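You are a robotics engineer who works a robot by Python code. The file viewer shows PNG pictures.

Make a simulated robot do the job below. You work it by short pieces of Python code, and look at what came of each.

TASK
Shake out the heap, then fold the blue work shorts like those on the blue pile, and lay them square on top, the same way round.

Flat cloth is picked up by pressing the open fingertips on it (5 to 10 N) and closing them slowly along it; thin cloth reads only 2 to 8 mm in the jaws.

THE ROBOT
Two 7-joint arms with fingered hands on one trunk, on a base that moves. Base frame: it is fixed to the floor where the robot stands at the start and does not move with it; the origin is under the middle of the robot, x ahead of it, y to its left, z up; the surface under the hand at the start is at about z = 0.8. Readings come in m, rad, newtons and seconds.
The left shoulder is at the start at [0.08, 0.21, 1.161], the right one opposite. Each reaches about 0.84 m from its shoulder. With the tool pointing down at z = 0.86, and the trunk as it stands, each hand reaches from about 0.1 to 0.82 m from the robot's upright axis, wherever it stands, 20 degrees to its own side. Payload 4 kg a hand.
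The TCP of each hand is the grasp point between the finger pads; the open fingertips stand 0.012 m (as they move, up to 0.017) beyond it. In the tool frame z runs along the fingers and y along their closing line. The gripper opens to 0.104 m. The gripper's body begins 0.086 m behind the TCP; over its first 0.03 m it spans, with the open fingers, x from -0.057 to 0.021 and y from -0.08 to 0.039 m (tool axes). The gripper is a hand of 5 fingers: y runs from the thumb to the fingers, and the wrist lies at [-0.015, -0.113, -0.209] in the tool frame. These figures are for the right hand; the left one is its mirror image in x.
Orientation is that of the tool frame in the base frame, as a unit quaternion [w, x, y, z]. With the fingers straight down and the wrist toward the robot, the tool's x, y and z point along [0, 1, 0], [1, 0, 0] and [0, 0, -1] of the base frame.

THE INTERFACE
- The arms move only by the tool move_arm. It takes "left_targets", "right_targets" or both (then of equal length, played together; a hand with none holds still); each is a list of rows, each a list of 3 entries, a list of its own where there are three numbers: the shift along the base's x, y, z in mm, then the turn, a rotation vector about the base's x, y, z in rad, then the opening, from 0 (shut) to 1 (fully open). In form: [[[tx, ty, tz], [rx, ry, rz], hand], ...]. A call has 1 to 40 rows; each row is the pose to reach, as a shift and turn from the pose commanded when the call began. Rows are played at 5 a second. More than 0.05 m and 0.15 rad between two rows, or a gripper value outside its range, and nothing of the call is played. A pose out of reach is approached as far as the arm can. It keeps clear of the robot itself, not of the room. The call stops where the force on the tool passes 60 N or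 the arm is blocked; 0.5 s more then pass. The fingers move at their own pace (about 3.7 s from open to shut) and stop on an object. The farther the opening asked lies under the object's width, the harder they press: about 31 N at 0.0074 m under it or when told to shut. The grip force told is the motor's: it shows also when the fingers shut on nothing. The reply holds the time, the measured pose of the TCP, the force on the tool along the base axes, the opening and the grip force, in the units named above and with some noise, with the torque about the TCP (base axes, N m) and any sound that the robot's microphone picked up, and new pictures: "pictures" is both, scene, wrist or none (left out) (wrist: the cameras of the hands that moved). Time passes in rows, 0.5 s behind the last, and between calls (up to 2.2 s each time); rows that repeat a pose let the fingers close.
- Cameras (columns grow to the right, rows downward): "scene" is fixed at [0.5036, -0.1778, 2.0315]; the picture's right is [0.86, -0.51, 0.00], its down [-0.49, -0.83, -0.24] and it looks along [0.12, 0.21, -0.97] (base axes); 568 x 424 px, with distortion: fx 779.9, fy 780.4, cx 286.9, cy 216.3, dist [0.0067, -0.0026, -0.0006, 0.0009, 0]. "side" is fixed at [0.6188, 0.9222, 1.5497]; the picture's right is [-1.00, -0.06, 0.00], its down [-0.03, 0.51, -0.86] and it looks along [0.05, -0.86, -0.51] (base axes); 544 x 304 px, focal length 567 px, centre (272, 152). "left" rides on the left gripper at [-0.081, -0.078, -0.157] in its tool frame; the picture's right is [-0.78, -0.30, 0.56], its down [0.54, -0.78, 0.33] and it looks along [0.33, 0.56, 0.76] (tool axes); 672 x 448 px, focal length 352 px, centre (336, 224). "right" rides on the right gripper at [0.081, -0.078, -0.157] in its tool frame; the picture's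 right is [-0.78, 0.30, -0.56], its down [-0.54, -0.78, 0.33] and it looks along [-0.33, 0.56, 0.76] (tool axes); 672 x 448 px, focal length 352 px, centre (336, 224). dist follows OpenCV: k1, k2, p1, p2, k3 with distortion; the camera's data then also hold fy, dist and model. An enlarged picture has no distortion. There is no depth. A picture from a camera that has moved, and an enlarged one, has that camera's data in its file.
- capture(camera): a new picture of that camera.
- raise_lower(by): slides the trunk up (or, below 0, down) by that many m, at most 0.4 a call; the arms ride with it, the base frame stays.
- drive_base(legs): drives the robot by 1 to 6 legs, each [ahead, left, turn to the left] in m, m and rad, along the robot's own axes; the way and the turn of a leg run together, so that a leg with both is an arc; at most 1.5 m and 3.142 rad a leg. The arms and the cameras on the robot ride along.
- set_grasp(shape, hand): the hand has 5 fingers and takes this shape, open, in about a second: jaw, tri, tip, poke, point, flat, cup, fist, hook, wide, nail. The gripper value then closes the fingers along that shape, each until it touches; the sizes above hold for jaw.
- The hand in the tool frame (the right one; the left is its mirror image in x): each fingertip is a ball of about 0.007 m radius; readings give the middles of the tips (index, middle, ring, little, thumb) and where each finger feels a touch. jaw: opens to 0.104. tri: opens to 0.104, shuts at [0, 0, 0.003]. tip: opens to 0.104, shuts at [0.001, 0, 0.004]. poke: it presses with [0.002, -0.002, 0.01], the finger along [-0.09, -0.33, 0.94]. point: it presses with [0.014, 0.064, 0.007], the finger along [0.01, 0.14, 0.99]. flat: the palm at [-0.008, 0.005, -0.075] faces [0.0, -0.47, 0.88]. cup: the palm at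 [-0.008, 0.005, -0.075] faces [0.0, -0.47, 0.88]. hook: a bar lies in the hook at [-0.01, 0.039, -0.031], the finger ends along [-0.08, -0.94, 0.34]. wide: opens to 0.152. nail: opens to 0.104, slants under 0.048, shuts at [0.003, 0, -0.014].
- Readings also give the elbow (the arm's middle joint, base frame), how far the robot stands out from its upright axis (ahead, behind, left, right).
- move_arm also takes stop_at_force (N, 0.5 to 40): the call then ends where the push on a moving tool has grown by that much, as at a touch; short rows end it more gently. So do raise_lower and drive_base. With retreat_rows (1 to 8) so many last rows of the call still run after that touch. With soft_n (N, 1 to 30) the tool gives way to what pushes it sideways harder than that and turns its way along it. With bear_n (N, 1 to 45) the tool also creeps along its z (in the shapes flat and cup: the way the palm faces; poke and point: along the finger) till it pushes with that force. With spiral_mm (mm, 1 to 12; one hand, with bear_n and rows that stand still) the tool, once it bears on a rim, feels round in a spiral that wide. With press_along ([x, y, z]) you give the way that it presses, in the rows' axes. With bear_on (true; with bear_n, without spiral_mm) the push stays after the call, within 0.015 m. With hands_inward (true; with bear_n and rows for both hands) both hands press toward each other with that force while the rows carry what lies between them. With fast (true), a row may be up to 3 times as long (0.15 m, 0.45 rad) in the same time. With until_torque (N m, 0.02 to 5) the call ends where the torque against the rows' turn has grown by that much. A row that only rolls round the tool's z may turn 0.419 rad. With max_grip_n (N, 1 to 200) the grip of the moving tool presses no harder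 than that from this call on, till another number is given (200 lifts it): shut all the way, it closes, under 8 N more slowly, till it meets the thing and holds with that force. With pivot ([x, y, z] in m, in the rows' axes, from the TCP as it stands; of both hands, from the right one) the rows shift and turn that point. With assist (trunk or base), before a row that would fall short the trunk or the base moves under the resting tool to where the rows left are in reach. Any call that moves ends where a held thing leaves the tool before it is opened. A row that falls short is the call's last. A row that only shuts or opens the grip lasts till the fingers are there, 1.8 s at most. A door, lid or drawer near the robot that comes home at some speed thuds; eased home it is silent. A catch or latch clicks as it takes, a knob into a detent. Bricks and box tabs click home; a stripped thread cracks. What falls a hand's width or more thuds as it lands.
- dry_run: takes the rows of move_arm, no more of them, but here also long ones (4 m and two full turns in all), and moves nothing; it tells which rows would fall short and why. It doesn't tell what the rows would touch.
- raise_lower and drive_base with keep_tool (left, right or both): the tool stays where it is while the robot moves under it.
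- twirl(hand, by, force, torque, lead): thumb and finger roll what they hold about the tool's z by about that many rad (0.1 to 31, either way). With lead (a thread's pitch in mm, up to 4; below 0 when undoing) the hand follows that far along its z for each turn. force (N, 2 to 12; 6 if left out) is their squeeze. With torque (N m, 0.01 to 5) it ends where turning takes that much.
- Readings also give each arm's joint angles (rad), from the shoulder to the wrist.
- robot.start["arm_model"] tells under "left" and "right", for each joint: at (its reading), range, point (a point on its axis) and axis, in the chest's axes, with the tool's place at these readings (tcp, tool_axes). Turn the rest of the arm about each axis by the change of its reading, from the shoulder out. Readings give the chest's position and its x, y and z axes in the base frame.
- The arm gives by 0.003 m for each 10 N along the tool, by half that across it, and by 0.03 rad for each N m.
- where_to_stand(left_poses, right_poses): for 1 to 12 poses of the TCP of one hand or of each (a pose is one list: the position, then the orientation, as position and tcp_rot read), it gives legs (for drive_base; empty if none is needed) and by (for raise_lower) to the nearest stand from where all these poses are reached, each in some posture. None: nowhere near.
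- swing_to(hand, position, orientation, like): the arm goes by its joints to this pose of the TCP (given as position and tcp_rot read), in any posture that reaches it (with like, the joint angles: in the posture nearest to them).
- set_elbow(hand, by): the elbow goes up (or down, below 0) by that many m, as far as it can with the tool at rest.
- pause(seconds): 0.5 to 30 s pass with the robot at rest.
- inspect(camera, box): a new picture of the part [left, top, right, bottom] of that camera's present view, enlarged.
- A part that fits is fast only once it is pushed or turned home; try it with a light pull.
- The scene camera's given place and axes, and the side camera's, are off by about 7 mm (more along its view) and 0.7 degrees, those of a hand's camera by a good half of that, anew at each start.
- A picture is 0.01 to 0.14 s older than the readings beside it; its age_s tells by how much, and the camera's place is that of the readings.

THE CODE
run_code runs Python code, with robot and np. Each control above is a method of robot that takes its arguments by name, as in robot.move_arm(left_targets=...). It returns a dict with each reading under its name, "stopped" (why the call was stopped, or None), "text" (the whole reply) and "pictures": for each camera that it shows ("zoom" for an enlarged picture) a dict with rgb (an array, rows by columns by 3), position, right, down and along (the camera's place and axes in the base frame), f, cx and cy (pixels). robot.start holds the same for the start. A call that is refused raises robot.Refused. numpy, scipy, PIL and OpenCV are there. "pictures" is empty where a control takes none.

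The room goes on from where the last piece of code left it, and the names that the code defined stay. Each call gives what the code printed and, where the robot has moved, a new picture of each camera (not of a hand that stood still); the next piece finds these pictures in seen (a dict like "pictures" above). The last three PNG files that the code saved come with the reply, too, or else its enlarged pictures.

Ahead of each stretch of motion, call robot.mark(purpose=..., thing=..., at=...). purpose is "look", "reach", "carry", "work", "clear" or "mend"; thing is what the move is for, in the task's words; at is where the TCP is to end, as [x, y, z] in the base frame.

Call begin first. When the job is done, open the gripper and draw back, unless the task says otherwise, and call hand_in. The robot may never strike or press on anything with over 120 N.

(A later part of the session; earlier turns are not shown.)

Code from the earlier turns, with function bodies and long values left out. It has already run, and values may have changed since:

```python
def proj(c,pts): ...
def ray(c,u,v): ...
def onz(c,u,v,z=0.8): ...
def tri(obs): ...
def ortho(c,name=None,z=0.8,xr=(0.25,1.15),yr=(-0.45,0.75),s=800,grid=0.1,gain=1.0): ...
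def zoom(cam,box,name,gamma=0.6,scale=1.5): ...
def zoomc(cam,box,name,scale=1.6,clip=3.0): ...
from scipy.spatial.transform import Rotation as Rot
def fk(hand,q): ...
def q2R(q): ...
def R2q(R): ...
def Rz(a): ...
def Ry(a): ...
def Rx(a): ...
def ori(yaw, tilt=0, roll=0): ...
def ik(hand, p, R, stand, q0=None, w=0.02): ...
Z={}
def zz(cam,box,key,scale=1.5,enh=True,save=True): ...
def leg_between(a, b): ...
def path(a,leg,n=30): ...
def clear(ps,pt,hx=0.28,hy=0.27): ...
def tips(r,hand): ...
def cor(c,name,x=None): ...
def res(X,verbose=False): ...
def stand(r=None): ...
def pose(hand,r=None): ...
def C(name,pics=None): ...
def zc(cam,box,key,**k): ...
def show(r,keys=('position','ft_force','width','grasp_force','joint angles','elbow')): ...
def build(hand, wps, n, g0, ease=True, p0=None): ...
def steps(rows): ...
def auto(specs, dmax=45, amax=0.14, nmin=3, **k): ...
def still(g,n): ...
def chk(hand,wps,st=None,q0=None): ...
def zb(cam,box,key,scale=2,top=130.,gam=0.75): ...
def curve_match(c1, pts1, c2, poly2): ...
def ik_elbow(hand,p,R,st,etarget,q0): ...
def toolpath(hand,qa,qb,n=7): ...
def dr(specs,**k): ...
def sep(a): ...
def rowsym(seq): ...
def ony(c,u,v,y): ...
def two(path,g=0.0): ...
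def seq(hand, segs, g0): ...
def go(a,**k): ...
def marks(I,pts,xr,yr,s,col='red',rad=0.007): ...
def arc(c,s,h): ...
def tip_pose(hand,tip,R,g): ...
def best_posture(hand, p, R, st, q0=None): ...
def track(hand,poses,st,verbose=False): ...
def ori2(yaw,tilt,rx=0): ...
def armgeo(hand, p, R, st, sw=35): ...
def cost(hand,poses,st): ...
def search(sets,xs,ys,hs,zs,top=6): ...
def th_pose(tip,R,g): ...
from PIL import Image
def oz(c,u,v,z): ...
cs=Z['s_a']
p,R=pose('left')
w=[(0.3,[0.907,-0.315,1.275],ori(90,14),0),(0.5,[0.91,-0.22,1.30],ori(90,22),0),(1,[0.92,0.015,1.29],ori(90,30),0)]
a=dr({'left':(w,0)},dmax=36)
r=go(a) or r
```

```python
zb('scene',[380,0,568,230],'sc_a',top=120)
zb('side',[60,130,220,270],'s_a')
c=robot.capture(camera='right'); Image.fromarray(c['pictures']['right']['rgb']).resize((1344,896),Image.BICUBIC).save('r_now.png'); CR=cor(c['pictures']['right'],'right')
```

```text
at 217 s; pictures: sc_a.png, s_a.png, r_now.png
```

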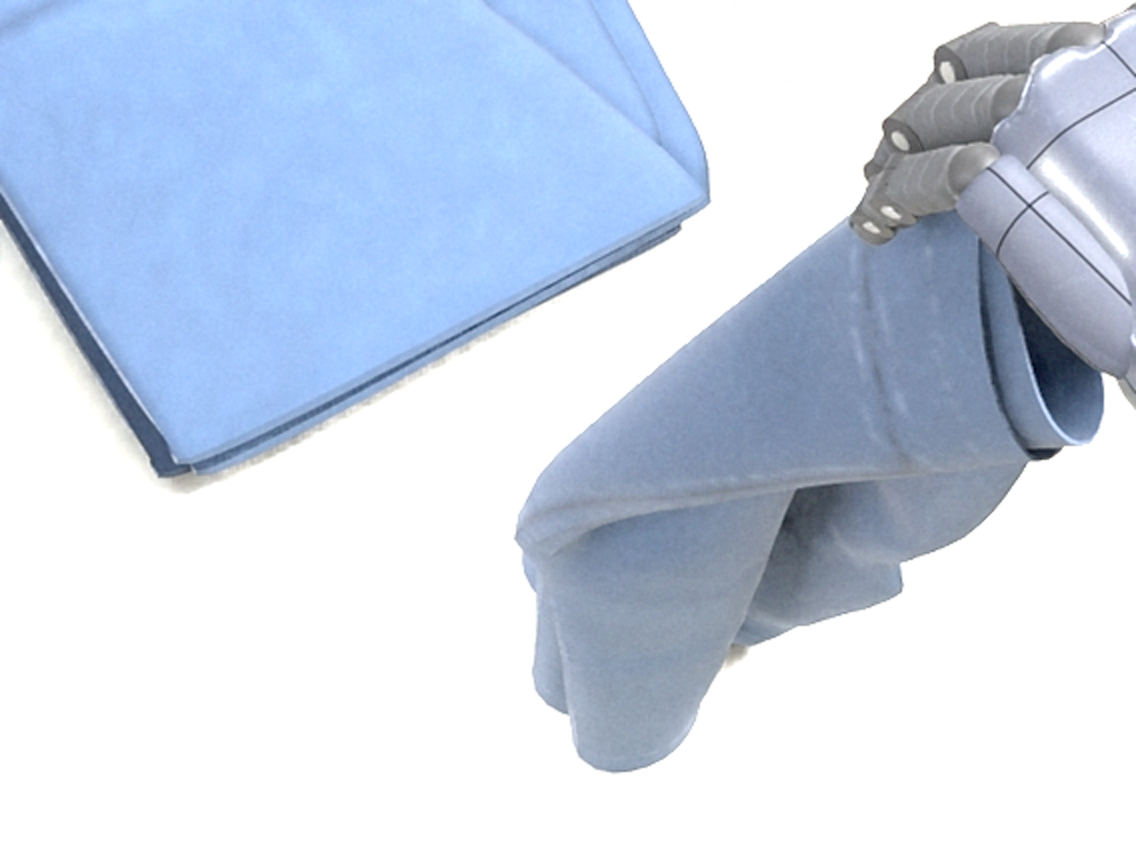

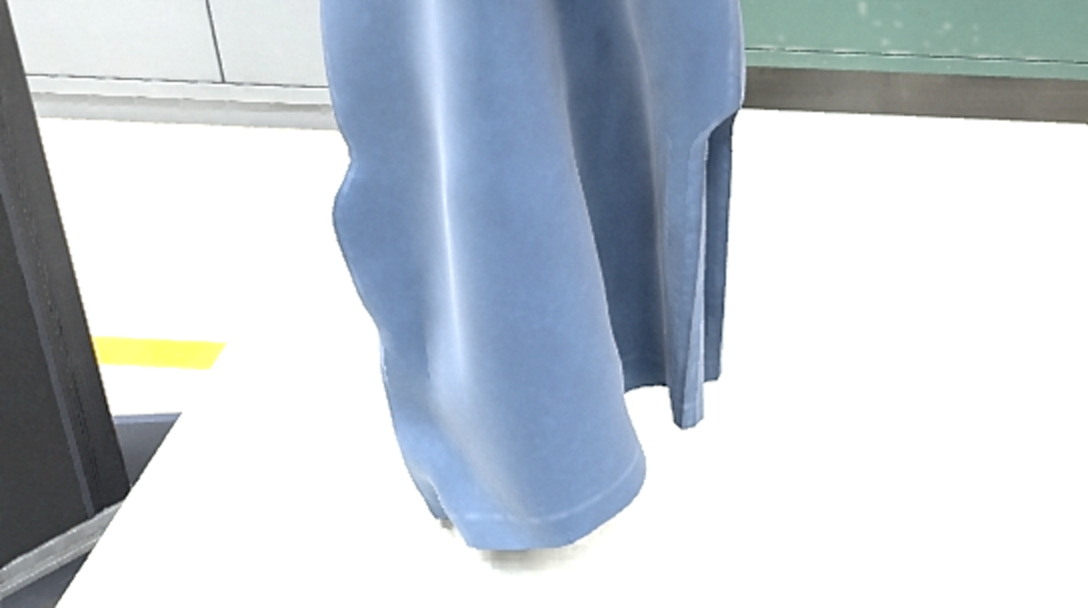

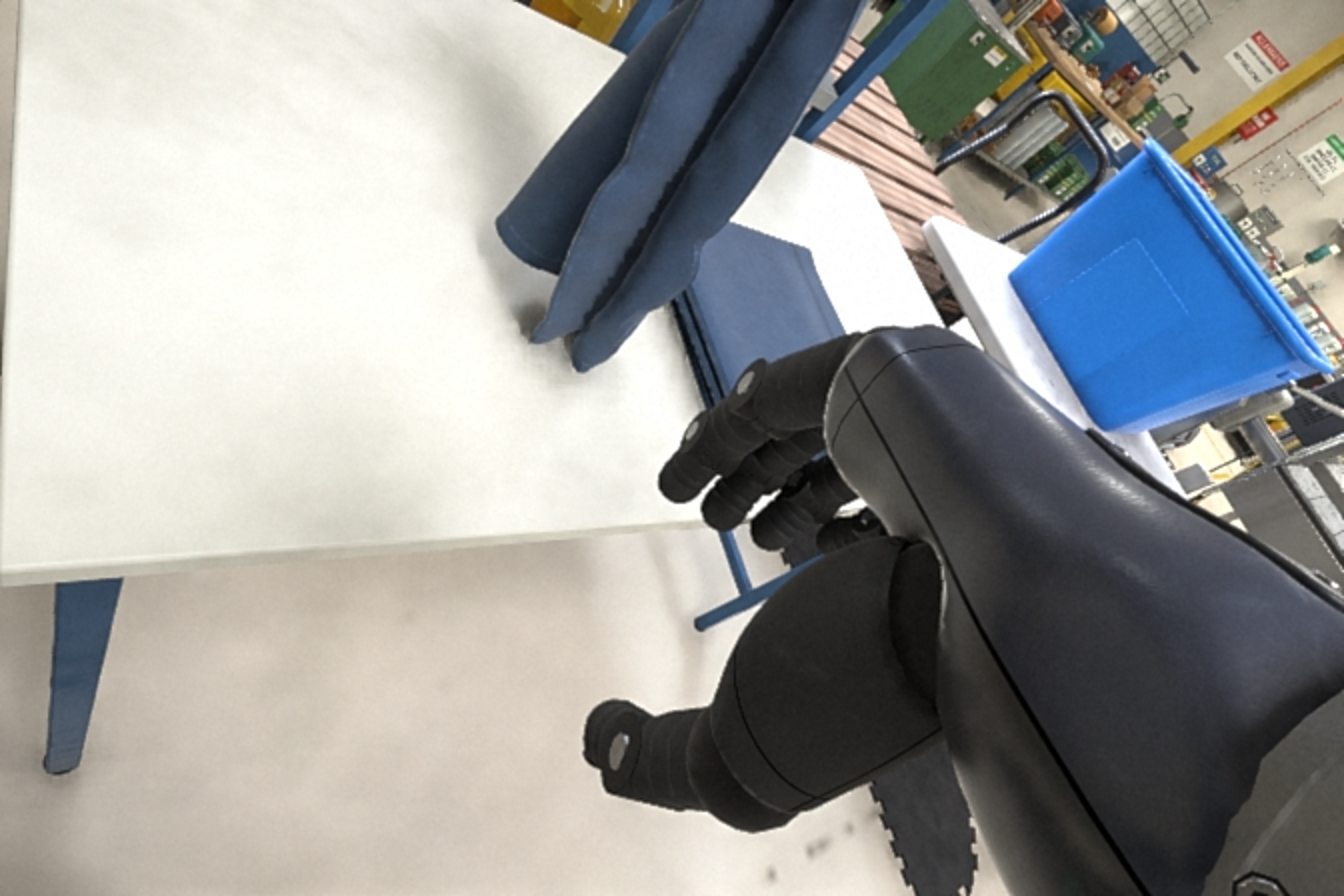

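```python
S,SC=Z['s_a'],Z['sc_a']
print('B corner',tri([(CR,535/2,340/2),(S,443,525),(SC,738,645)]))
print('A corner',tri([(CR,580/2,371/2),(S,470,546)]))
print('valley',tri([(CR,505/2,235/2),(SC,620,770),(S,660,383)]))
print('inseam A',tri([(SC,535,690),(S,686,428)]))
print('crotch',tri([(SC,540,555),(S,740,108)]))
for z in [0.82,0.84]: print('bulge',onz(S,640,485,z),onz(S,560,545,z))
print('A seam bump',tri([(CR,700/2,255/2),(S,335,215)]))
```

```text
B corner (array([0.979, 0.016, 0.785]), [0.020235264964831023, 0.026641216619655125, 0.011133132526878755])
A corner (array([0.981, 0.056, 0.786]), [0.0031663884261553176, 0.0031663884261552405])
valley (array([ 0.889, -0.02 ,  0.833]), [0.004634417448539085, 0.009212930694713873, 0.012100904336984235])
inseam A (array([0.873, 0.025, 0.837]), [0.0059919180895535605, 0.00599191808955322])
crotch (array([0.839, 0.037, 1.021]), [0.001957215797299687, 0.001957215797299674])
bulge [0.897 0.045 0.82 ] [0.923 0.088 0.82 ]
bulge [0.89  0.069 0.84 ] [0.915 0.111 0.84 ]
A seam bump (array([1.008, 0.047, 0.97 ]), [0.007653703340423946, 0.007653703340424112])
at 217 s; pictures: none, as the robot has not moved
```

```python
def Rfrom(z,y):
    z=np.array(z,float); z/=np.linalg.norm(z); y=np.array(y,float); y-=z*(y@z); y/=np.linalg.norm(y)
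    return np.c_[np.cross(y,z),y,z]
def side(az,pitch,roll=0):
    # fingers point toward azimuth az, pitched down; closing line horizontal (thumb to the left of the fingers' way), then rolled about x
    a,p=np.radians(az),np.radians(pitch)
    return Rx(roll)@Rfrom([np.cos(a)*np.cos(p),np.sin(a)*np.cos(p),-np.sin(p)],[np.sin(a),-np.cos(a),0])
print(np.round(side(170,15),2))
wR=[(0.4,[1.07,0.02,0.895],side(168,18),1),(0.5,[0.965,0.04,0.87],side(168,18),1),(0.65,[1.085,0.02,0.93],side(172,38),1),(0.85,[1.09,-0.06,0.85],ori(135,50,0),1),(0.92,[1.09,-0.12,0.82],ori(150,56),1),(1,[1.09,-0.225,0.82],ori(155,56),1)]
chk('right',wR)
print(pose('right'))
for k in [1,2,3,4,5,6]:
    ww=[(w[0]/wR[k-1][0],)+w[1:] for w in wR[:k]]
    try: a=dr({'right':(ww,0.55)},dmax=140,amax=0.4)
    except Exception as e: print(k,e)
```

```text
[[-0.25  0.17 -0.95]
 [ 0.04  0.98  0.17]
 [ 0.97  0.   -0.26]]
right [1.07  0.02  0.895] q [ 0.099  0.215 -0.502  1.148 -1.34  -0.586  2.972] err 0.001 0.010 elbow [ 1.532 -0.211  0.998] wrist [ 1.245 -0.133  0.949]
right [0.965 0.04  0.87 ] q [-0.386  0.591  0.183  0.647 -1.563 -0.464  2.972] err 0.011 0.107 elbow [ 1.413 -0.215  1.035] wrist [ 1.144 -0.107  0.954]
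right [1.085 0.02  0.93 ] q [-0.323  0.228  0.095  1.439 -0.647 -0.771  1.866] err 0.000 0.000 elbow [ 1.513 -0.237  0.998] wrist [ 1.241 -0.117  1.047]
right [ 1.09 -0.06  0.85] q [-0.36   0.106 -0.192  1.072 -1.921 -0.744  2.104] err 0.000 0.000 elbow [ 1.549 -0.243  0.994] wrist [ 1.265 -0.214  0.898]
right [ 1.09 -0.12  0.82] q [-0.313  0.061 -0.266  0.918 -2.452 -0.769  2.601] err 0.000 0.000 elbow [ 1.562 -0.245  0.994] wrist [ 1.303 -0.226  0.843]
right [ 1.09  -0.225  0.82 ] q [-0.525  0.056 -0.402  0.925 -2.169 -0.923  2.405] err 0.000 0.000 elbow [ 1.562 -0.243  0.994] wrist [ 1.311 -0.312  0.843]
(array([ 1.27 , -0.191,  1.09 ]), array([[-0.594, -0.793, -0.137],
       [-0.804,  0.586,  0.098],
       [ 0.002,  0.168, -0.986]]))
5 ['every row is in reach']
8 ['right hand would fall short: row 7, 8 (row 7: joint 7 at its end (1 is at the shoulder); short by 0.036 m and 0.0 rad; another posture of the arm reaches the last pose; with assist the robot looks for a place from which the rows are in reach)']
9 ['right hand would fall short: row 6, 7 (row 6: joint 7 at its end (1 is at the shoulder); short by 0.046 m and 0.017 rad; another posture of the arm reaches the last pose; with assist the robot looks for a place from which the rows are in reach)']
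14 ['right hand would fall short: row 7, 8 (row 7: joint 7 at its end (1 is at the shoulder); short by 0.018 m and 0.0 rad; another posture of the arm reaches the last pose; with assist the robot looks for a place from which the rows are in reach)']
20 ['right hand would fall short: row 10, 11 (row 10: joint 7 at its end (1 is at the shoulder); short by 0.056 m and 0.0 rad; another posture of the arm reaches the last pose; with assist the robot looks for a place from which the rows are in reach)']
23 ['right hand would fall short: row 10, 11, 12 (row 10: joint 7 at its end (1 is at the shoulder); short by 0.008 m and 0.0 rad; another posture of the arm reaches the last pose; with assist the robot looks for a place from which the rows are in reach)']
at 220 s; pictures: scene, side
```

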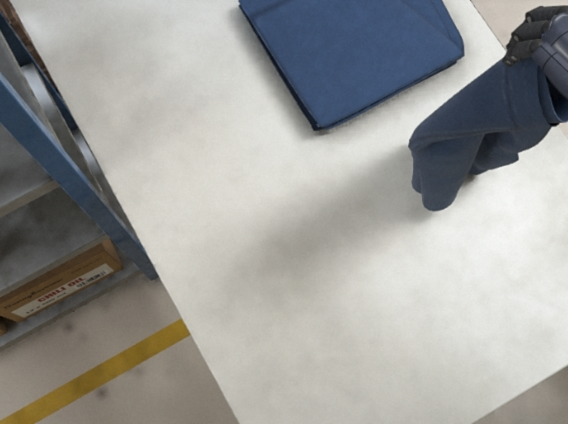

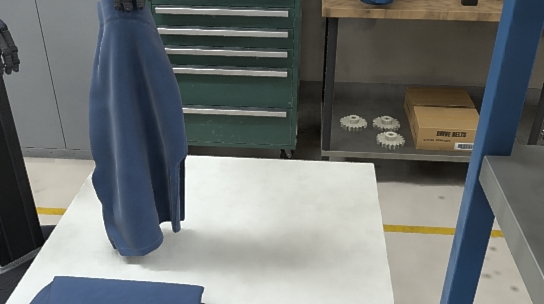

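```python
for az,pt in [(168,30),(168,38),(160,32),(175,35)]:
    R1=side(az,pt)
    wR=[(0.4,np.array([0.965,0.04,0.87])-0.10*R1[:,2],R1,1),(0.5,[0.965,0.04,0.87],R1,1),(0.65,[1.085,0.02,0.93],side(az+3,pt+12),1),(0.85,[1.09,-0.06,0.85],ori(130,48,0),1),(0.92,[1.09,-0.12,0.82],ori(145,56),1),(1,[1.09,-0.225,0.82],ori(150,56),1)]
    print(az,pt); chk('right',wR[:3])
    for k in [2,6]:
        ww=[(w[0]/wR[k-1][0],)+w[1:] for w in wR[:k]]
        a=dr({'right':(ww,0.55)},dmax=80,amax=0.22)
```

```text
168 30
right [1.05  0.022 0.92 ] q [ 0.501  0.829 -1.707  1.237 -0.38  -1.102  2.972] err 0.000 0.001 elbow [ 1.486 -0.039  1.094] wrist [ 1.211 -0.128  1.012]
right [0.965 0.04  0.87 ] q [-0.049  0.744 -0.924  0.571 -0.761 -0.749  2.972] err 0.000 0.001 elbow [ 1.408 -0.128  1.066] wrist [ 1.126 -0.11   0.962]
right [1.085 0.02  0.93 ] q [ 0.462  0.4   -0.994  1.434 -0.484 -1.021  2.113] err 0.000 0.000 elbow [ 1.527 -0.147  1.014] wrist [ 1.231 -0.118  1.059]
13 ['every row is in reach']
Traceback (most recent call last):
  File "code102", line 8, in <module>
    a=dr({'right':(ww,0.55)},dmax=80,amax=0.22)
  File "code47", line 3, in dr
    a=auto(specs,**k); t=robot.dry_run(**a)['text'].split('\n'); print(len(list(a.values())[0]),[x for x in t if 'fingertips' not in x]); return a
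  File "code17", line 39, in auto
    raise ValueError('too long %s'%[steps(v) for v in out.values()])
ValueError: too long [(np.float64(40.997865232262875), np.float64(0.22462996855981668))]
at 220 s; pictures: scene, side
```

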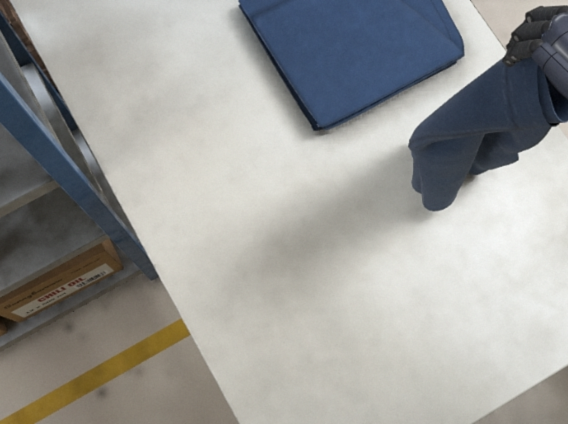

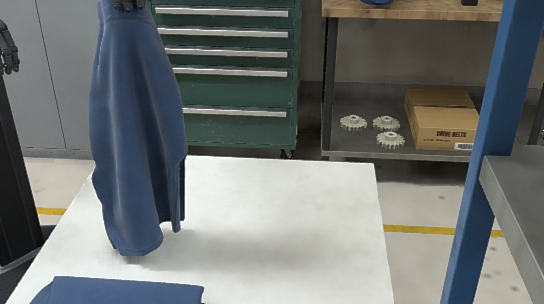

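```python
def rel(hand,ws,g=0.5):
    p,R=pose(hand); return [[list(map(float,(np.array(P)-p)*1000)),list(map(float,Rot.from_matrix(R_@R.T).as_rotvec())),g] for P,R_ in ws]
def dd(**k):
    t=robot.dry_run(**{h+'_targets':rel(h,w) for h,w in k.items()})['text'].split('\n'); print([x for x in t if 'fingertips' not in x])
for az,pt in [(168,35),(168,42)]:
    R1=side(az,pt)
    ws=[(np.array([0.965,0.04,0.87])-0.10*R1[:,2],R1),([0.965,0.04,0.87],R1),([1.085,0.02,0.93],side(az+3,pt+8)),([1.09,-0.06,0.85],ori(130,48)),([1.09,-0.12,0.82],ori(145,56)),([1.09,-0.225,0.82],ori(150,56))]
    dd(right=ws)
zb('side',[60,130,220,270],'s_a'); zb('right',[200,60,420,220],'r_a',top=110); zb('scene',[380,90,540,230],'sc_a',top=120)
```

```text
['every row is in reach']
['every row is in reach']
at 220 s; pictures: scene, side, s_a.png, r_a.png, sc_a.png
```

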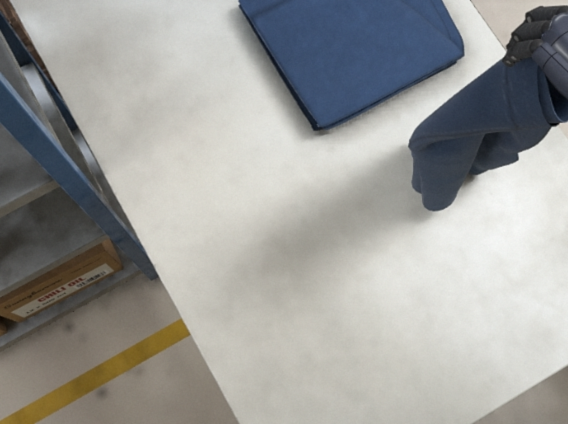

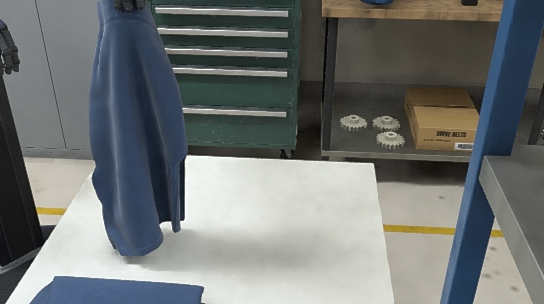

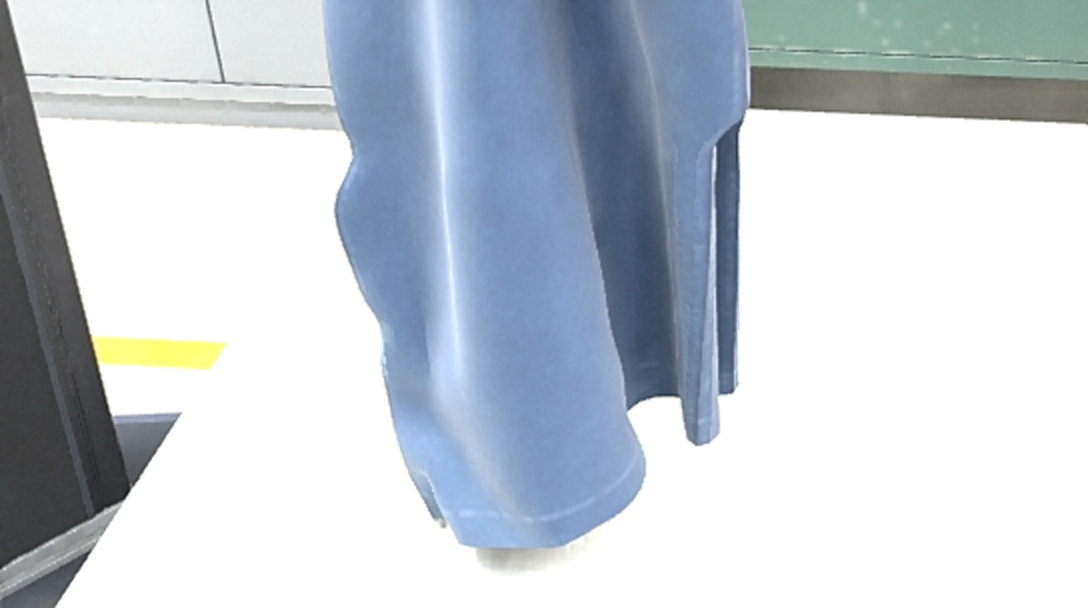

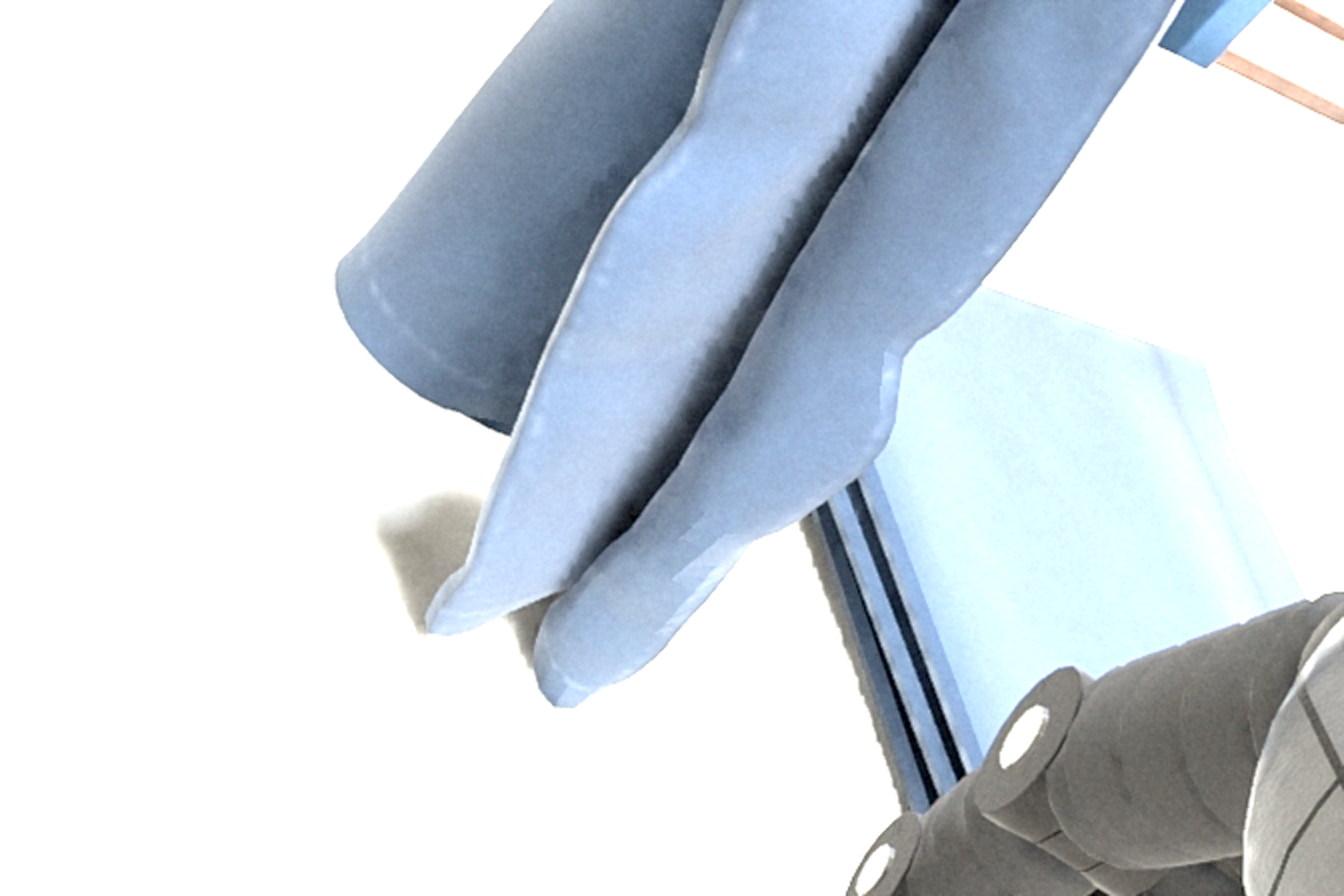

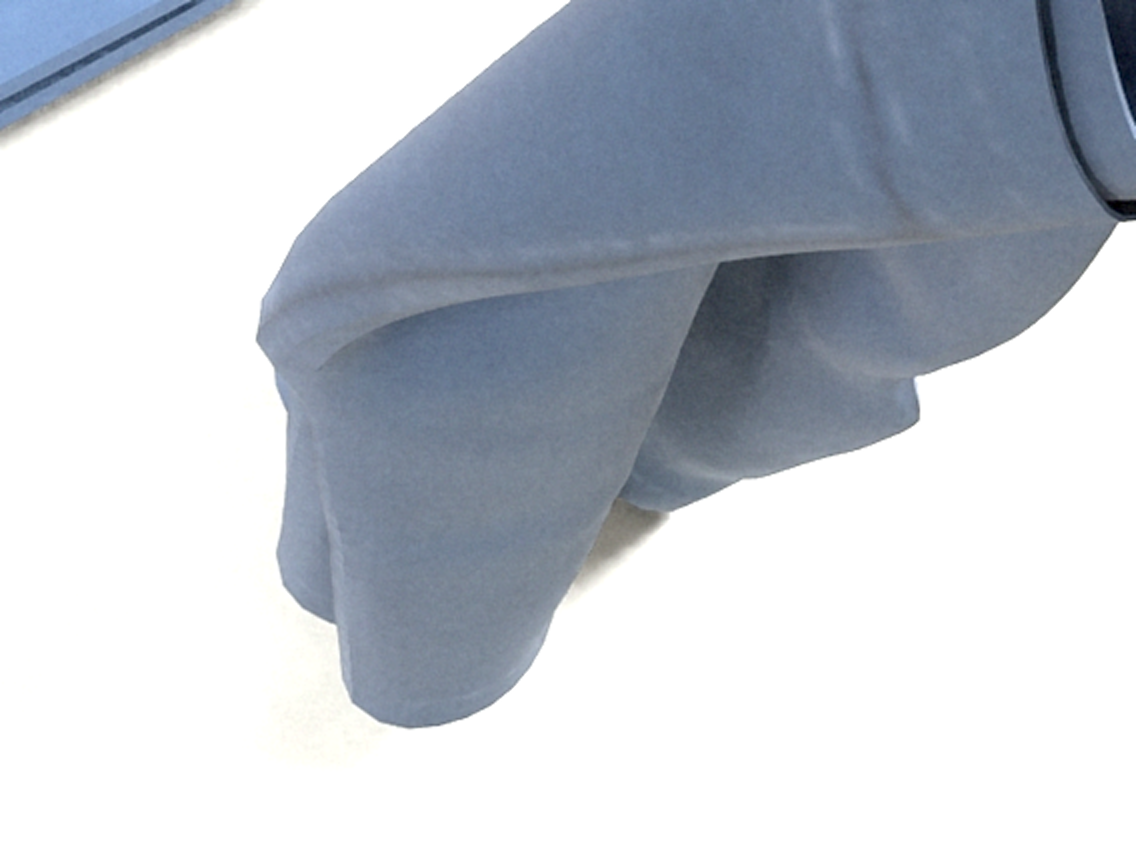

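```python
RA,S,SC=Z['r_a'],Z['s_a'],Z['sc_a']
print('B',onz(RA,430,632,0.803),onz(SC,668,510,0.803),onz(S,440,522,0.803))
print('A',onz(RA,560,708,0.803),onz(S,460,543,0.803))
print('B bump',tri([(RA,645,178),(SC,918,415)]))
print('A mid',tri([(RA,750,542),(S,385,335)]))
for z in [0.86,0.87]: print('Bseam',onz(RA,512,435,z),onz(SC,742,480,z))
R1=side(168,36); G1=np.array([0.962,0.045,0.872])
robot.mark(purpose='mend',thing='blue work shorts: reach for the side seams at the hems',at=list(G1))
w=[(0.6,[1.15,-0.03,0.99],Rot.from_rotvec(0.7*Rot.from_matrix(R1@pose('right')[1].T).as_rotvec()).as_matrix()@pose('right')[1],0.9),(1,G1-0.10*R1[:,2],R1,1)]
a=dr({'right':(w,0.55)},dmax=42)
r=go(a) or r
```

```text
B [0.975 0.001 0.803] [0.975 0.    0.803] [0.99  0.057 0.803]
A [0.998 0.042 0.803] [0.976 0.071 0.803]
B bump (array([ 0.97 , -0.036,  0.983]), [0.0002754910390846569, 0.000275491039084603])
A mid (array([1.004, 0.046, 0.901]), [0.0004988255057008713, 0.0004988255057010178])
Bseam [0.942 0.007 0.86 ] [ 0.975 -0.011  0.86 ]
Bseam [ 0.951 -0.001  0.87 ] [ 0.971 -0.012  0.87 ]
14 ['every row is in reach']
right_targets 14 rows, max step [31.899  0.135]
t 223.2 stopped None chest [1.4955, -0.464, 1.2927]
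left position=[0.9207, 0.0152, 1.2905] ft_force=[-1.5, 0.7, -4.7] width=0.0 grasp_force=30.6 joint angles=[0.07, 1.728, -1.269, 0.433, 2.072, -0.873, -0.754] elbow=[1.049, -0.444, 1.334]
right position=[1.0408, 0.0268, 0.9304] ft_force=[-0.5, -2.7, -1.0] width=0.1029 grasp_force=0.1 joint angles=[0.468, 0.784, -1.497, 1.26, -0.316, -1.127, 2.684] elbow=[1.484, -0.054, 1.079]
  | right joints allow a turn about the tool's z of: [3.491, -3.665]
at 223 s; pictures: scene, right, side
```

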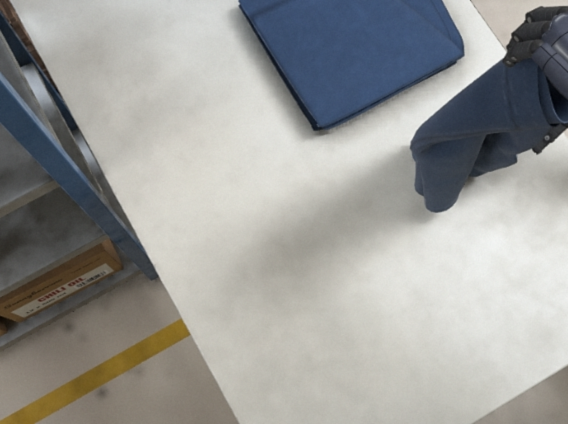

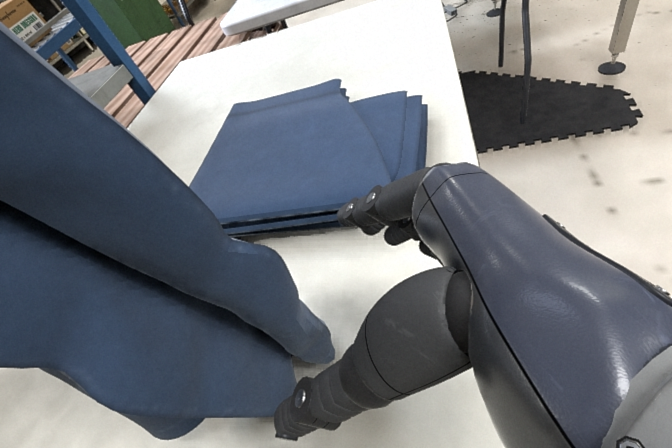

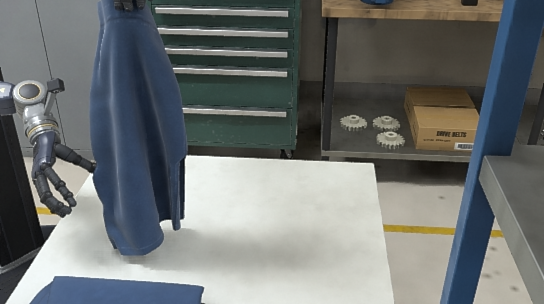

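```python
c=zb('right',[100,200,400,448],'r_b',top=100)
from PIL import ImageDraw
im=Image.fromarray(c['rgb']); d=ImageDraw.Draw(im)
def dot(d,c,p,col,t=''):
    u,v=proj(c,np.array(p,float))[:2]; d.ellipse([u-5,v-5,u+5,v+5],outline=col,width=2); d.text((u+7,v-5),t,fill=col)
for nm,p in [('Bc',[0.975,0.0,0.803]),('Ac',[0.998,0.042,0.803]),('Bs',[0.972,-0.012,0.87]),('Am',[1.004,0.046,0.901]),('Bb',[0.97,-0.036,0.983])]: dot(d,c,p,'red',nm)
G1=np.array([0.966,0.029,0.872])
for s in np.linspace(-0.06,0.06,7): dot(d,c,G1+s*R1[:,1],'lime','%.2f'%s)
im.save('r_b.png')
```

```text
at 224 s; pictures: r_b.png
```

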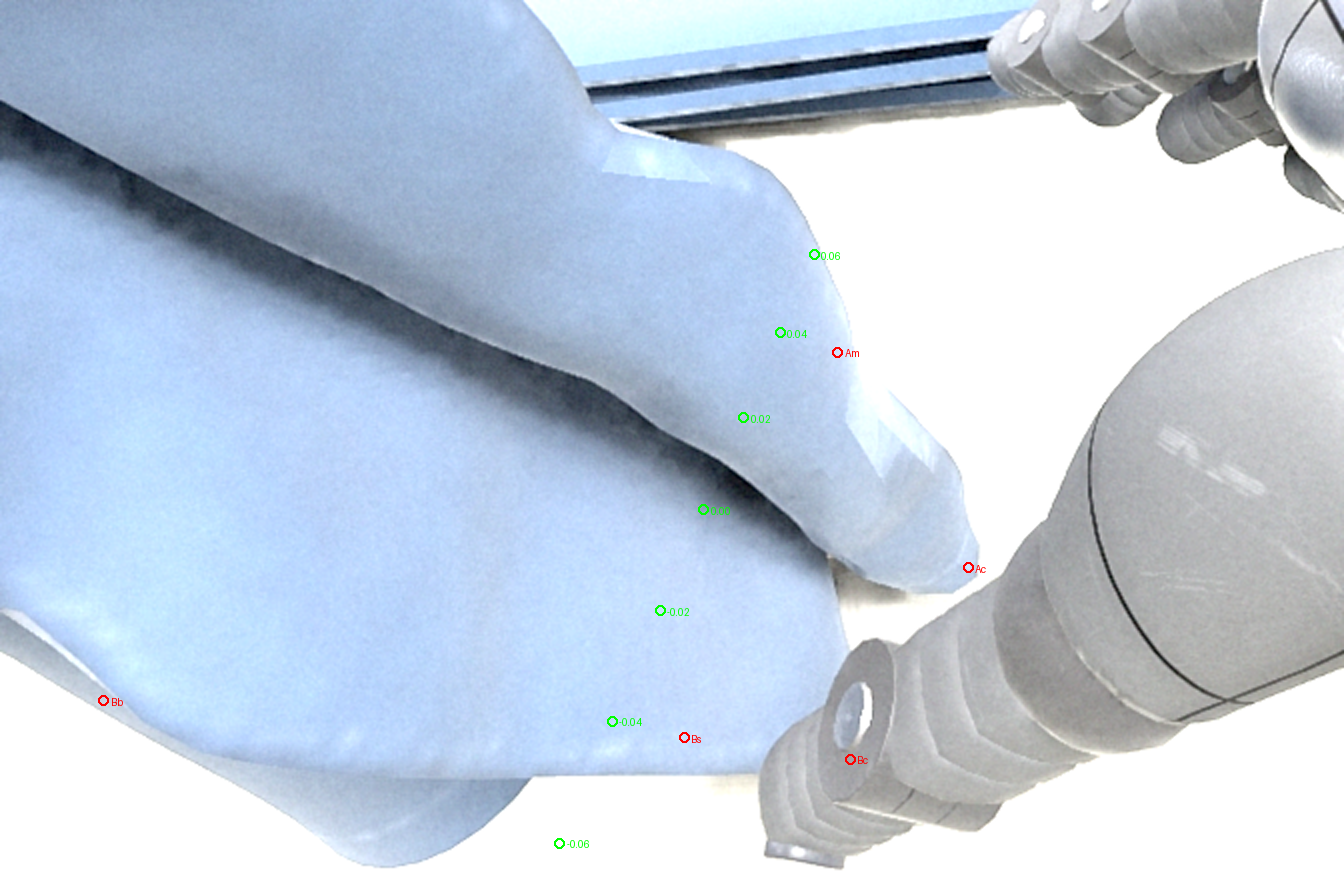

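```python
R1=side(158,36); G1=np.array([0.962,0.031,0.872])
pre=G1-0.05*R1[:,2]
rows=seq('right',[('move',[(0.55,pre,R1,1),(1,G1,R1,1)],6),('grip',0.62,1)],1)
print(steps(rows))
r=go({'right_targets':rows}) or r
zb('right',[130,130,470,448],'r_b',top=100); zb('side',[60,130,220,270],'s_a')
```

```text
(np.float64(20.60471788800717), np.float64(0.06883530011134975))
right_targets 7 rows, max step [20.605  0.069]
t 227.3 stopped None chest [1.4948, -0.4642, 1.2928]
left position=[0.9201, 0.0148, 1.2904] ft_force=[-1.6, 0.6, -4.2] width=0.0 grasp_force=31.3 joint angles=[0.07, 1.728, -1.271, 0.435, 2.072, -0.873, -0.752] elbow=[1.049, -0.444, 1.334]
right position=[0.9614, 0.0311, 0.8718] ft_force=[1.3, -2.4, -0.3] width=0.0226 grasp_force=1.0 joint angles=[-0.15, 0.916, -1.264, 0.468, -0.265, -1.005, 2.985] elbow=[1.362, -0.124, 1.105]
  | right joints allow a turn about the tool's z of: [1.396, -1.92]
at 228 s; pictures: scene, right, side, r_b.png, s_a.png
```

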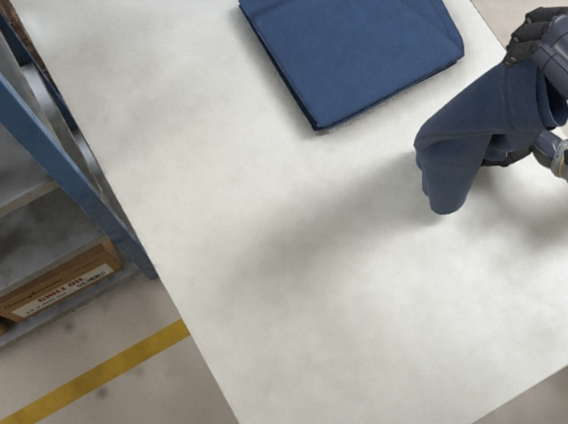

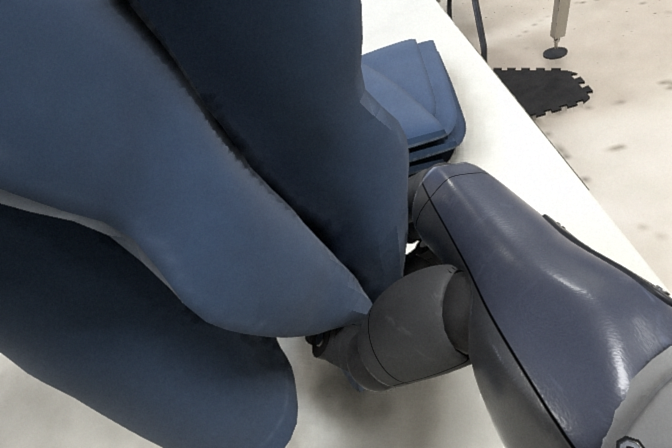

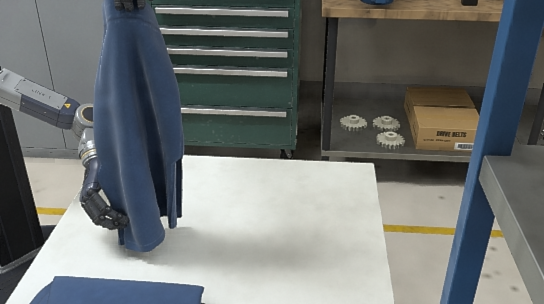

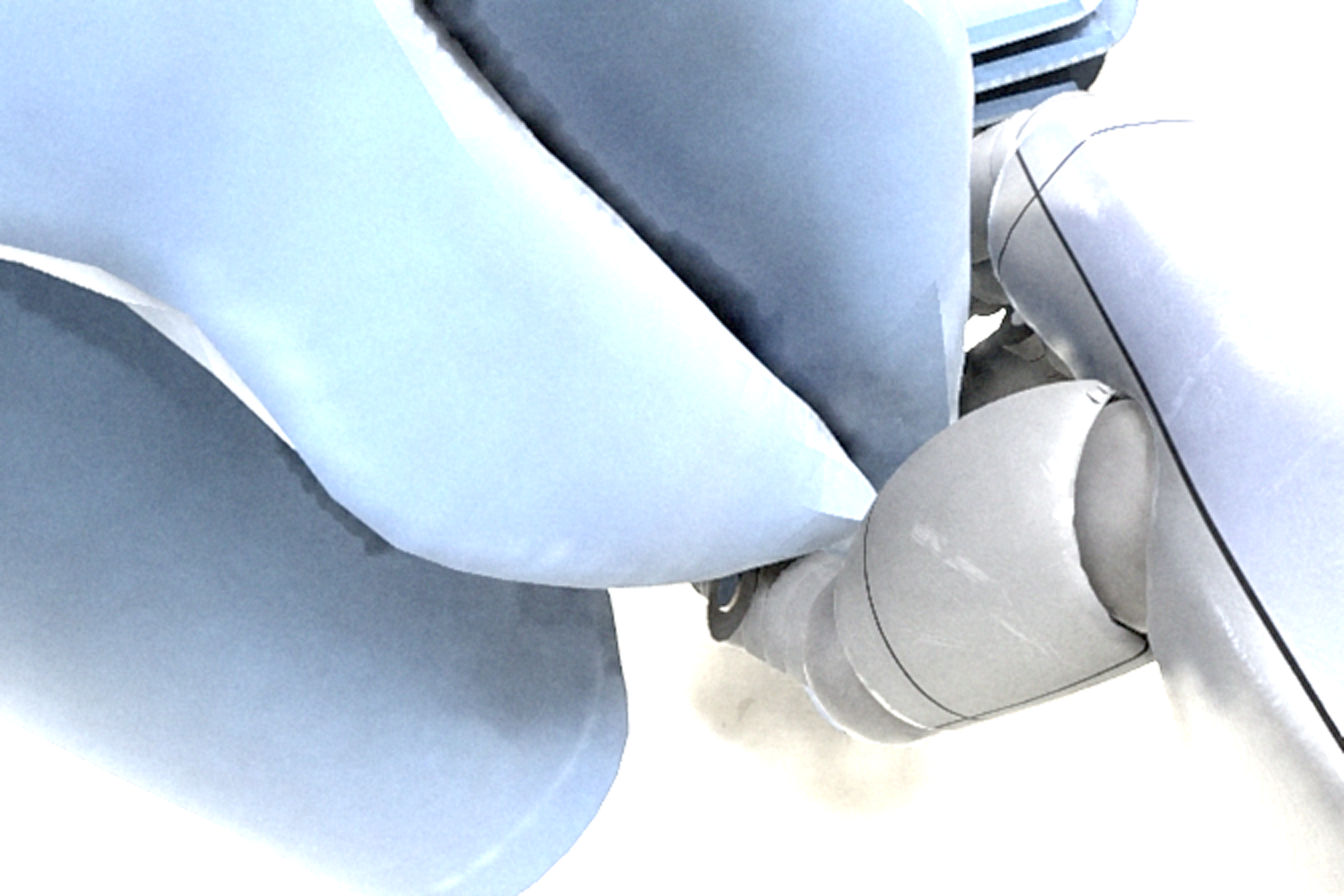

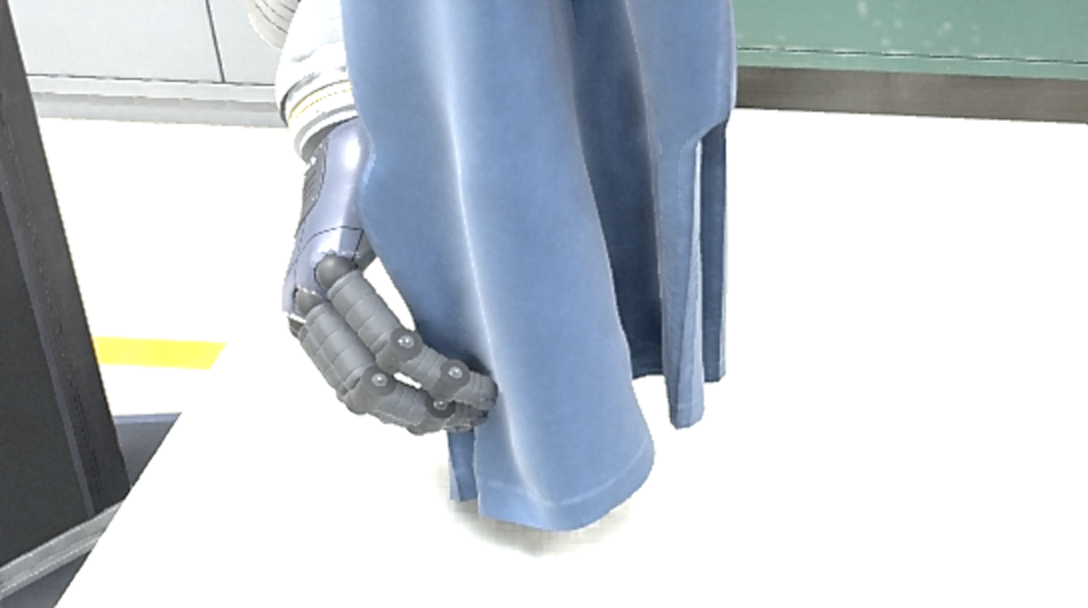

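```python
print(r['text']); print(rows)
```

```text
t: 227.3
left_position: [0.9201, 0.0148, 1.2904]
left_tcp_rot: [0.001, 0.0, 0.966, 0.258]
left_ft_force: [-1.6, 0.6, -4.2]
left_wrist_torque: [0.17, -0.15, -0.34]
left_width: 0.0
left_grasp_force: 31.3
left_shape: jaw
left_fingertips: [[-0.0074, 0.0058, 0.0054], [0.0084, 0.004, 0.0055], [0.0283, 0.0001, -0.0001], [0.0411, 0.0026, -0.0116], [-0.0023, -0.011, 0.0038]]
left_joint angles: [0.07, 1.728, -1.271, 0.435, 2.072, -0.873, -0.752]
left_elbow: [1.049, -0.444, 1.334]
right_position: [0.9614, 0.0311, 0.8718]
right_tcp_rot: [-0.446, 0.169, 0.874, 0.087]
right_ft_force: [1.3, -2.4, -0.3]
right_wrist_torque: [0.07, 0.13, -0.01]
right_width: 0.0226
right_grasp_force: 1.0
right_shape: jaw
right_fingertips: [[0.0054, 0.0166, 0.0037], [-0.0114, 0.0172, 0.0042], [-0.028, 0.0125, -0.0002], [-0.0427, 0.0166, -0.0116], [0.0007, -0.0158, 0.0017]]
right_joint angles: [-0.15, 0.916, -1.264, 0.468, -0.265, -1.005, 2.985]
right_elbow: [1.362, -0.124, 1.105]
right joints allow a turn about the tool's z of: [1.396, -1.92]
trunk travel left (down, up): [-0.669, 0.171]
robot x, y, heading: [1.5023, -0.4683, 2.498]
stands out: [0.8, 0.27, 0.32, 0.28]
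chest position: [1.4948, -0.4642, 1.2928]
chest axes: [[-0.8027, 0.5964, -0.0041], [-0.5964, -0.8027, -0.0001], [-0.0034, 0.0024, 1.0]]
[[[-8.724978368419123, -5.020154235946213, -5.792759938049508], [-0.0005953886317593839, 0.00038221394249627255, -0.057205136757869965], 1.0], [[-21.626230506057055, -9.217942261784788, -14.739724293999945], [-0.001311768719994035, 0.0008420992060776417, -0.1260351726908339], 1.0], [[-37.354260414999004, -10.90213245393069, -26.10432257941642], [-0.001764526855137, 0.0011327504926480524, -0.16953632413632932], 1.0], [[-53.73405619983629, -8.842732873801141, -38.433781718435924], [-0.0017853175554445966, 0.0011460972297335744, -0.17153390150167566], 1.0], [[-68.30544580124365, -2.2739988642598434, -49.91618954563304], [-0.0017853175554445966, 0.0011460972297335744, -0.17153390150167566], 1.0], [[-78.79999999999998, 4.199999999999999, -58.40000000000012], [-0.0017853175554445966, 0.0011460972297335744, -0.17153390150167566], 1.0], [[-78.79999999999998, 4.199999999999999, -58.400000000000006], [-0.0017853175554445966, 0.0011460972297335583, -0.17153390150167566], 0.62]]
at 228 s; pictures: none, as the robot has not moved
```

```python
robot.mark(purpose='mend',thing='blue work shorts: spread the legs flat',at=[1.09,0.02,0.935])
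pl,Rl=pose('left')
rowsR=seq('right',[('grip',0,2),('move',[(0.5,[1.025,0.028,0.892],side(166,42),0),(1,[1.09,0.02,0.935],side(174,48),0)],9)],0.3)
rowsL=seq('left',[('grip',0,2),('move',[(0.5,[0.893,-0.008,1.286],ori(90,26),0),(1,[0.865,-0.033,1.275],ori(90,22),0)],9)],0)
a={'left_targets':rowsL,'right_targets':rowsR}; print(np.round(sep(a),3))
r=go(a) or r
zb('side',[20,0,260,270],'s_a')
```

```text
[0.421 0.421 0.421 0.42  0.419 0.417 0.417 0.415 0.413 0.412 0.411]
left_targets 11 rows, max step [10.317  0.019]
right_targets 11 rows, max step [20.164  0.048]
t 231.8 stopped None chest [1.4955, -0.464, 1.294]
left position=[0.8663, -0.0329, 1.275] ft_force=[-0.4, 1.4, -2.1] width=0.0 grasp_force=30.9 joint angles=[-0.009, 1.785, -1.244, 0.068, 2.059, -1.121, -0.956] elbow=[1.064, -0.426, 1.352]
right position=[1.091, 0.0196, 0.935] ft_force=[0.2, -2.3, -2.5] width=0.0007 grasp_force=31.1 joint angles=[0.663, 0.777, -1.532, 1.487, -0.119, -1.206, 2.307] elbow=[1.524, -0.044, 1.079]
  | left joints allow a turn about the tool's z of: [0.0, -1.571]
  | right joints allow a turn about the tool's z of: [2.967, -1.222]
at 232 s; pictures: scene, right, left, side, s_a.png
```

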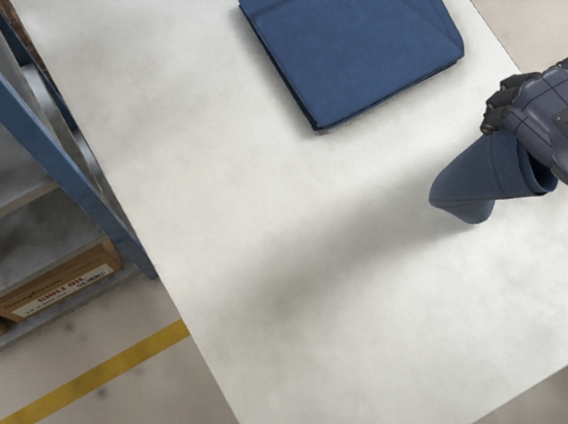

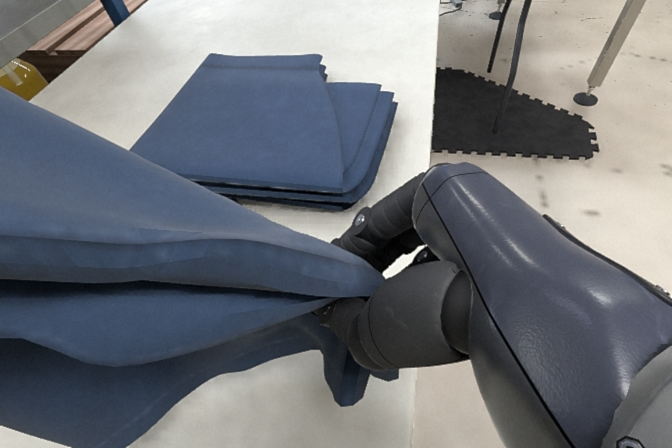

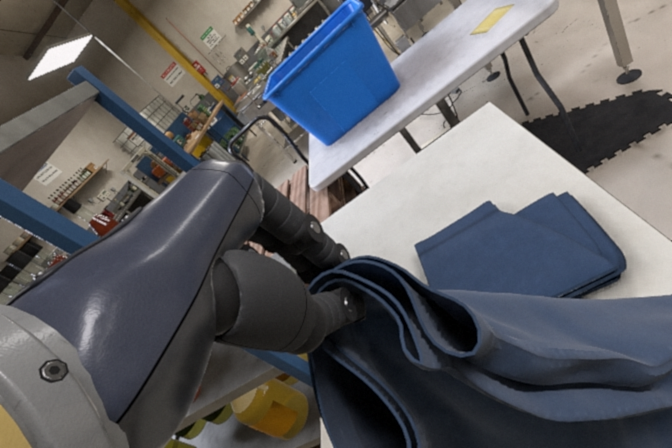

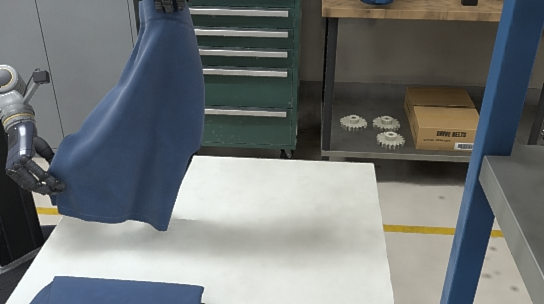

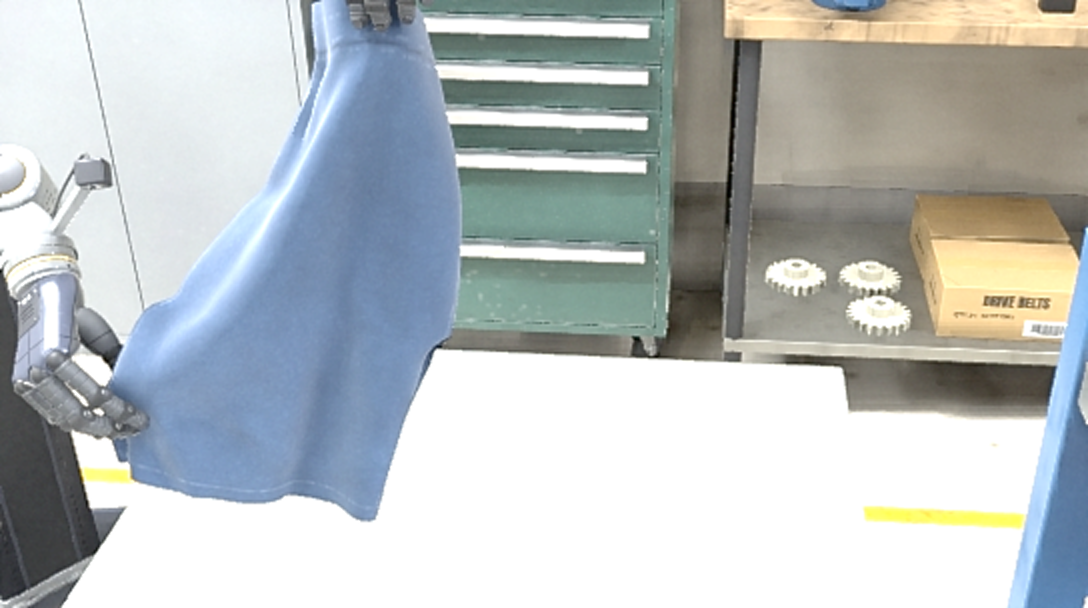

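```python
print(onz(Z['s_a'],372,520,0.83),onz(Z['s_a'],372,520,0.85))
robot.mark(purpose='mend',thing='blue work shorts: lay the legs flat on the table',at=[0.925,-0.43,0.94])
def slerp(Ra,Rb,t): return Rot.from_rotvec(t*Rot.from_matrix(Rb@Ra.T).as_rotvec()).as_matrix()@Ra
Ra=pose('right')[1]; Rb=ori(137,52)
wL=[(0.3,[0.872,-0.14,1.215],ori(90,28),0),(0.65,[0.898,-0.30,1.075],ori(90,35),0),(1,[0.925,-0.43,0.94],ori(90,40),0)]
wR=[(0.3,[1.09,-0.045,0.88],slerp(Ra,Rb,0.4),0),(0.65,[1.088,-0.09,0.84],slerp(Ra,Rb,0.85),0),(1,[1.083,-0.118,0.826],Rb,0)]
a=dr({'left':(wL,0),'right':(wR,0)},dmax=32); print(np.round(sep(a),3))
r=go(a) or r
zb('side',[40,20,300,240],'s_a')
```

```text
[0.895 0.023 0.83 ] [0.888 0.048 0.85 ]
26 ['every row is in reach']
[0.413 0.415 0.416 0.417 0.417 0.416 0.415 0.413 0.41  0.406 0.4   0.393 0.385 0.379 0.373 0.369 0.365 0.363 0.362 0.361 0.362 0.362 0.363 0.365 0.366 0.368]
left_targets 26 rows, max step [31.807  0.018]
right_targets 26 rows, max step [10.658  0.087]
t 238.2 stopped None chest [1.496, -0.4668, 1.2936]
left position=[0.9245, -0.432, 0.9402] ft_force=[-1.9, 1.8, -2.4] width=0.0 grasp_force=30.9 joint angles=[1.487, 0.733, -1.356, 1.148, 2.107, -1.26, -1.682] elbow=[1.194, -0.749, 1.068]
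right position=[1.0829, -0.1177, 0.8265] ft_force=[-0.5, -2.7, -1.1] width=0.0007 grasp_force=30.9 joint angles=[0.127, 0.639, -1.983, 0.937, -0.831, -1.449, 2.313] elbow=[1.439, -0.109, 1.058]
  | left joints allow a turn about the tool's z of: [1.745, -1.047]
  | right joints allow a turn about the tool's z of: [1.222, -2.094]
at 238 s; pictures: scene, right, left, side, s_a.png
```

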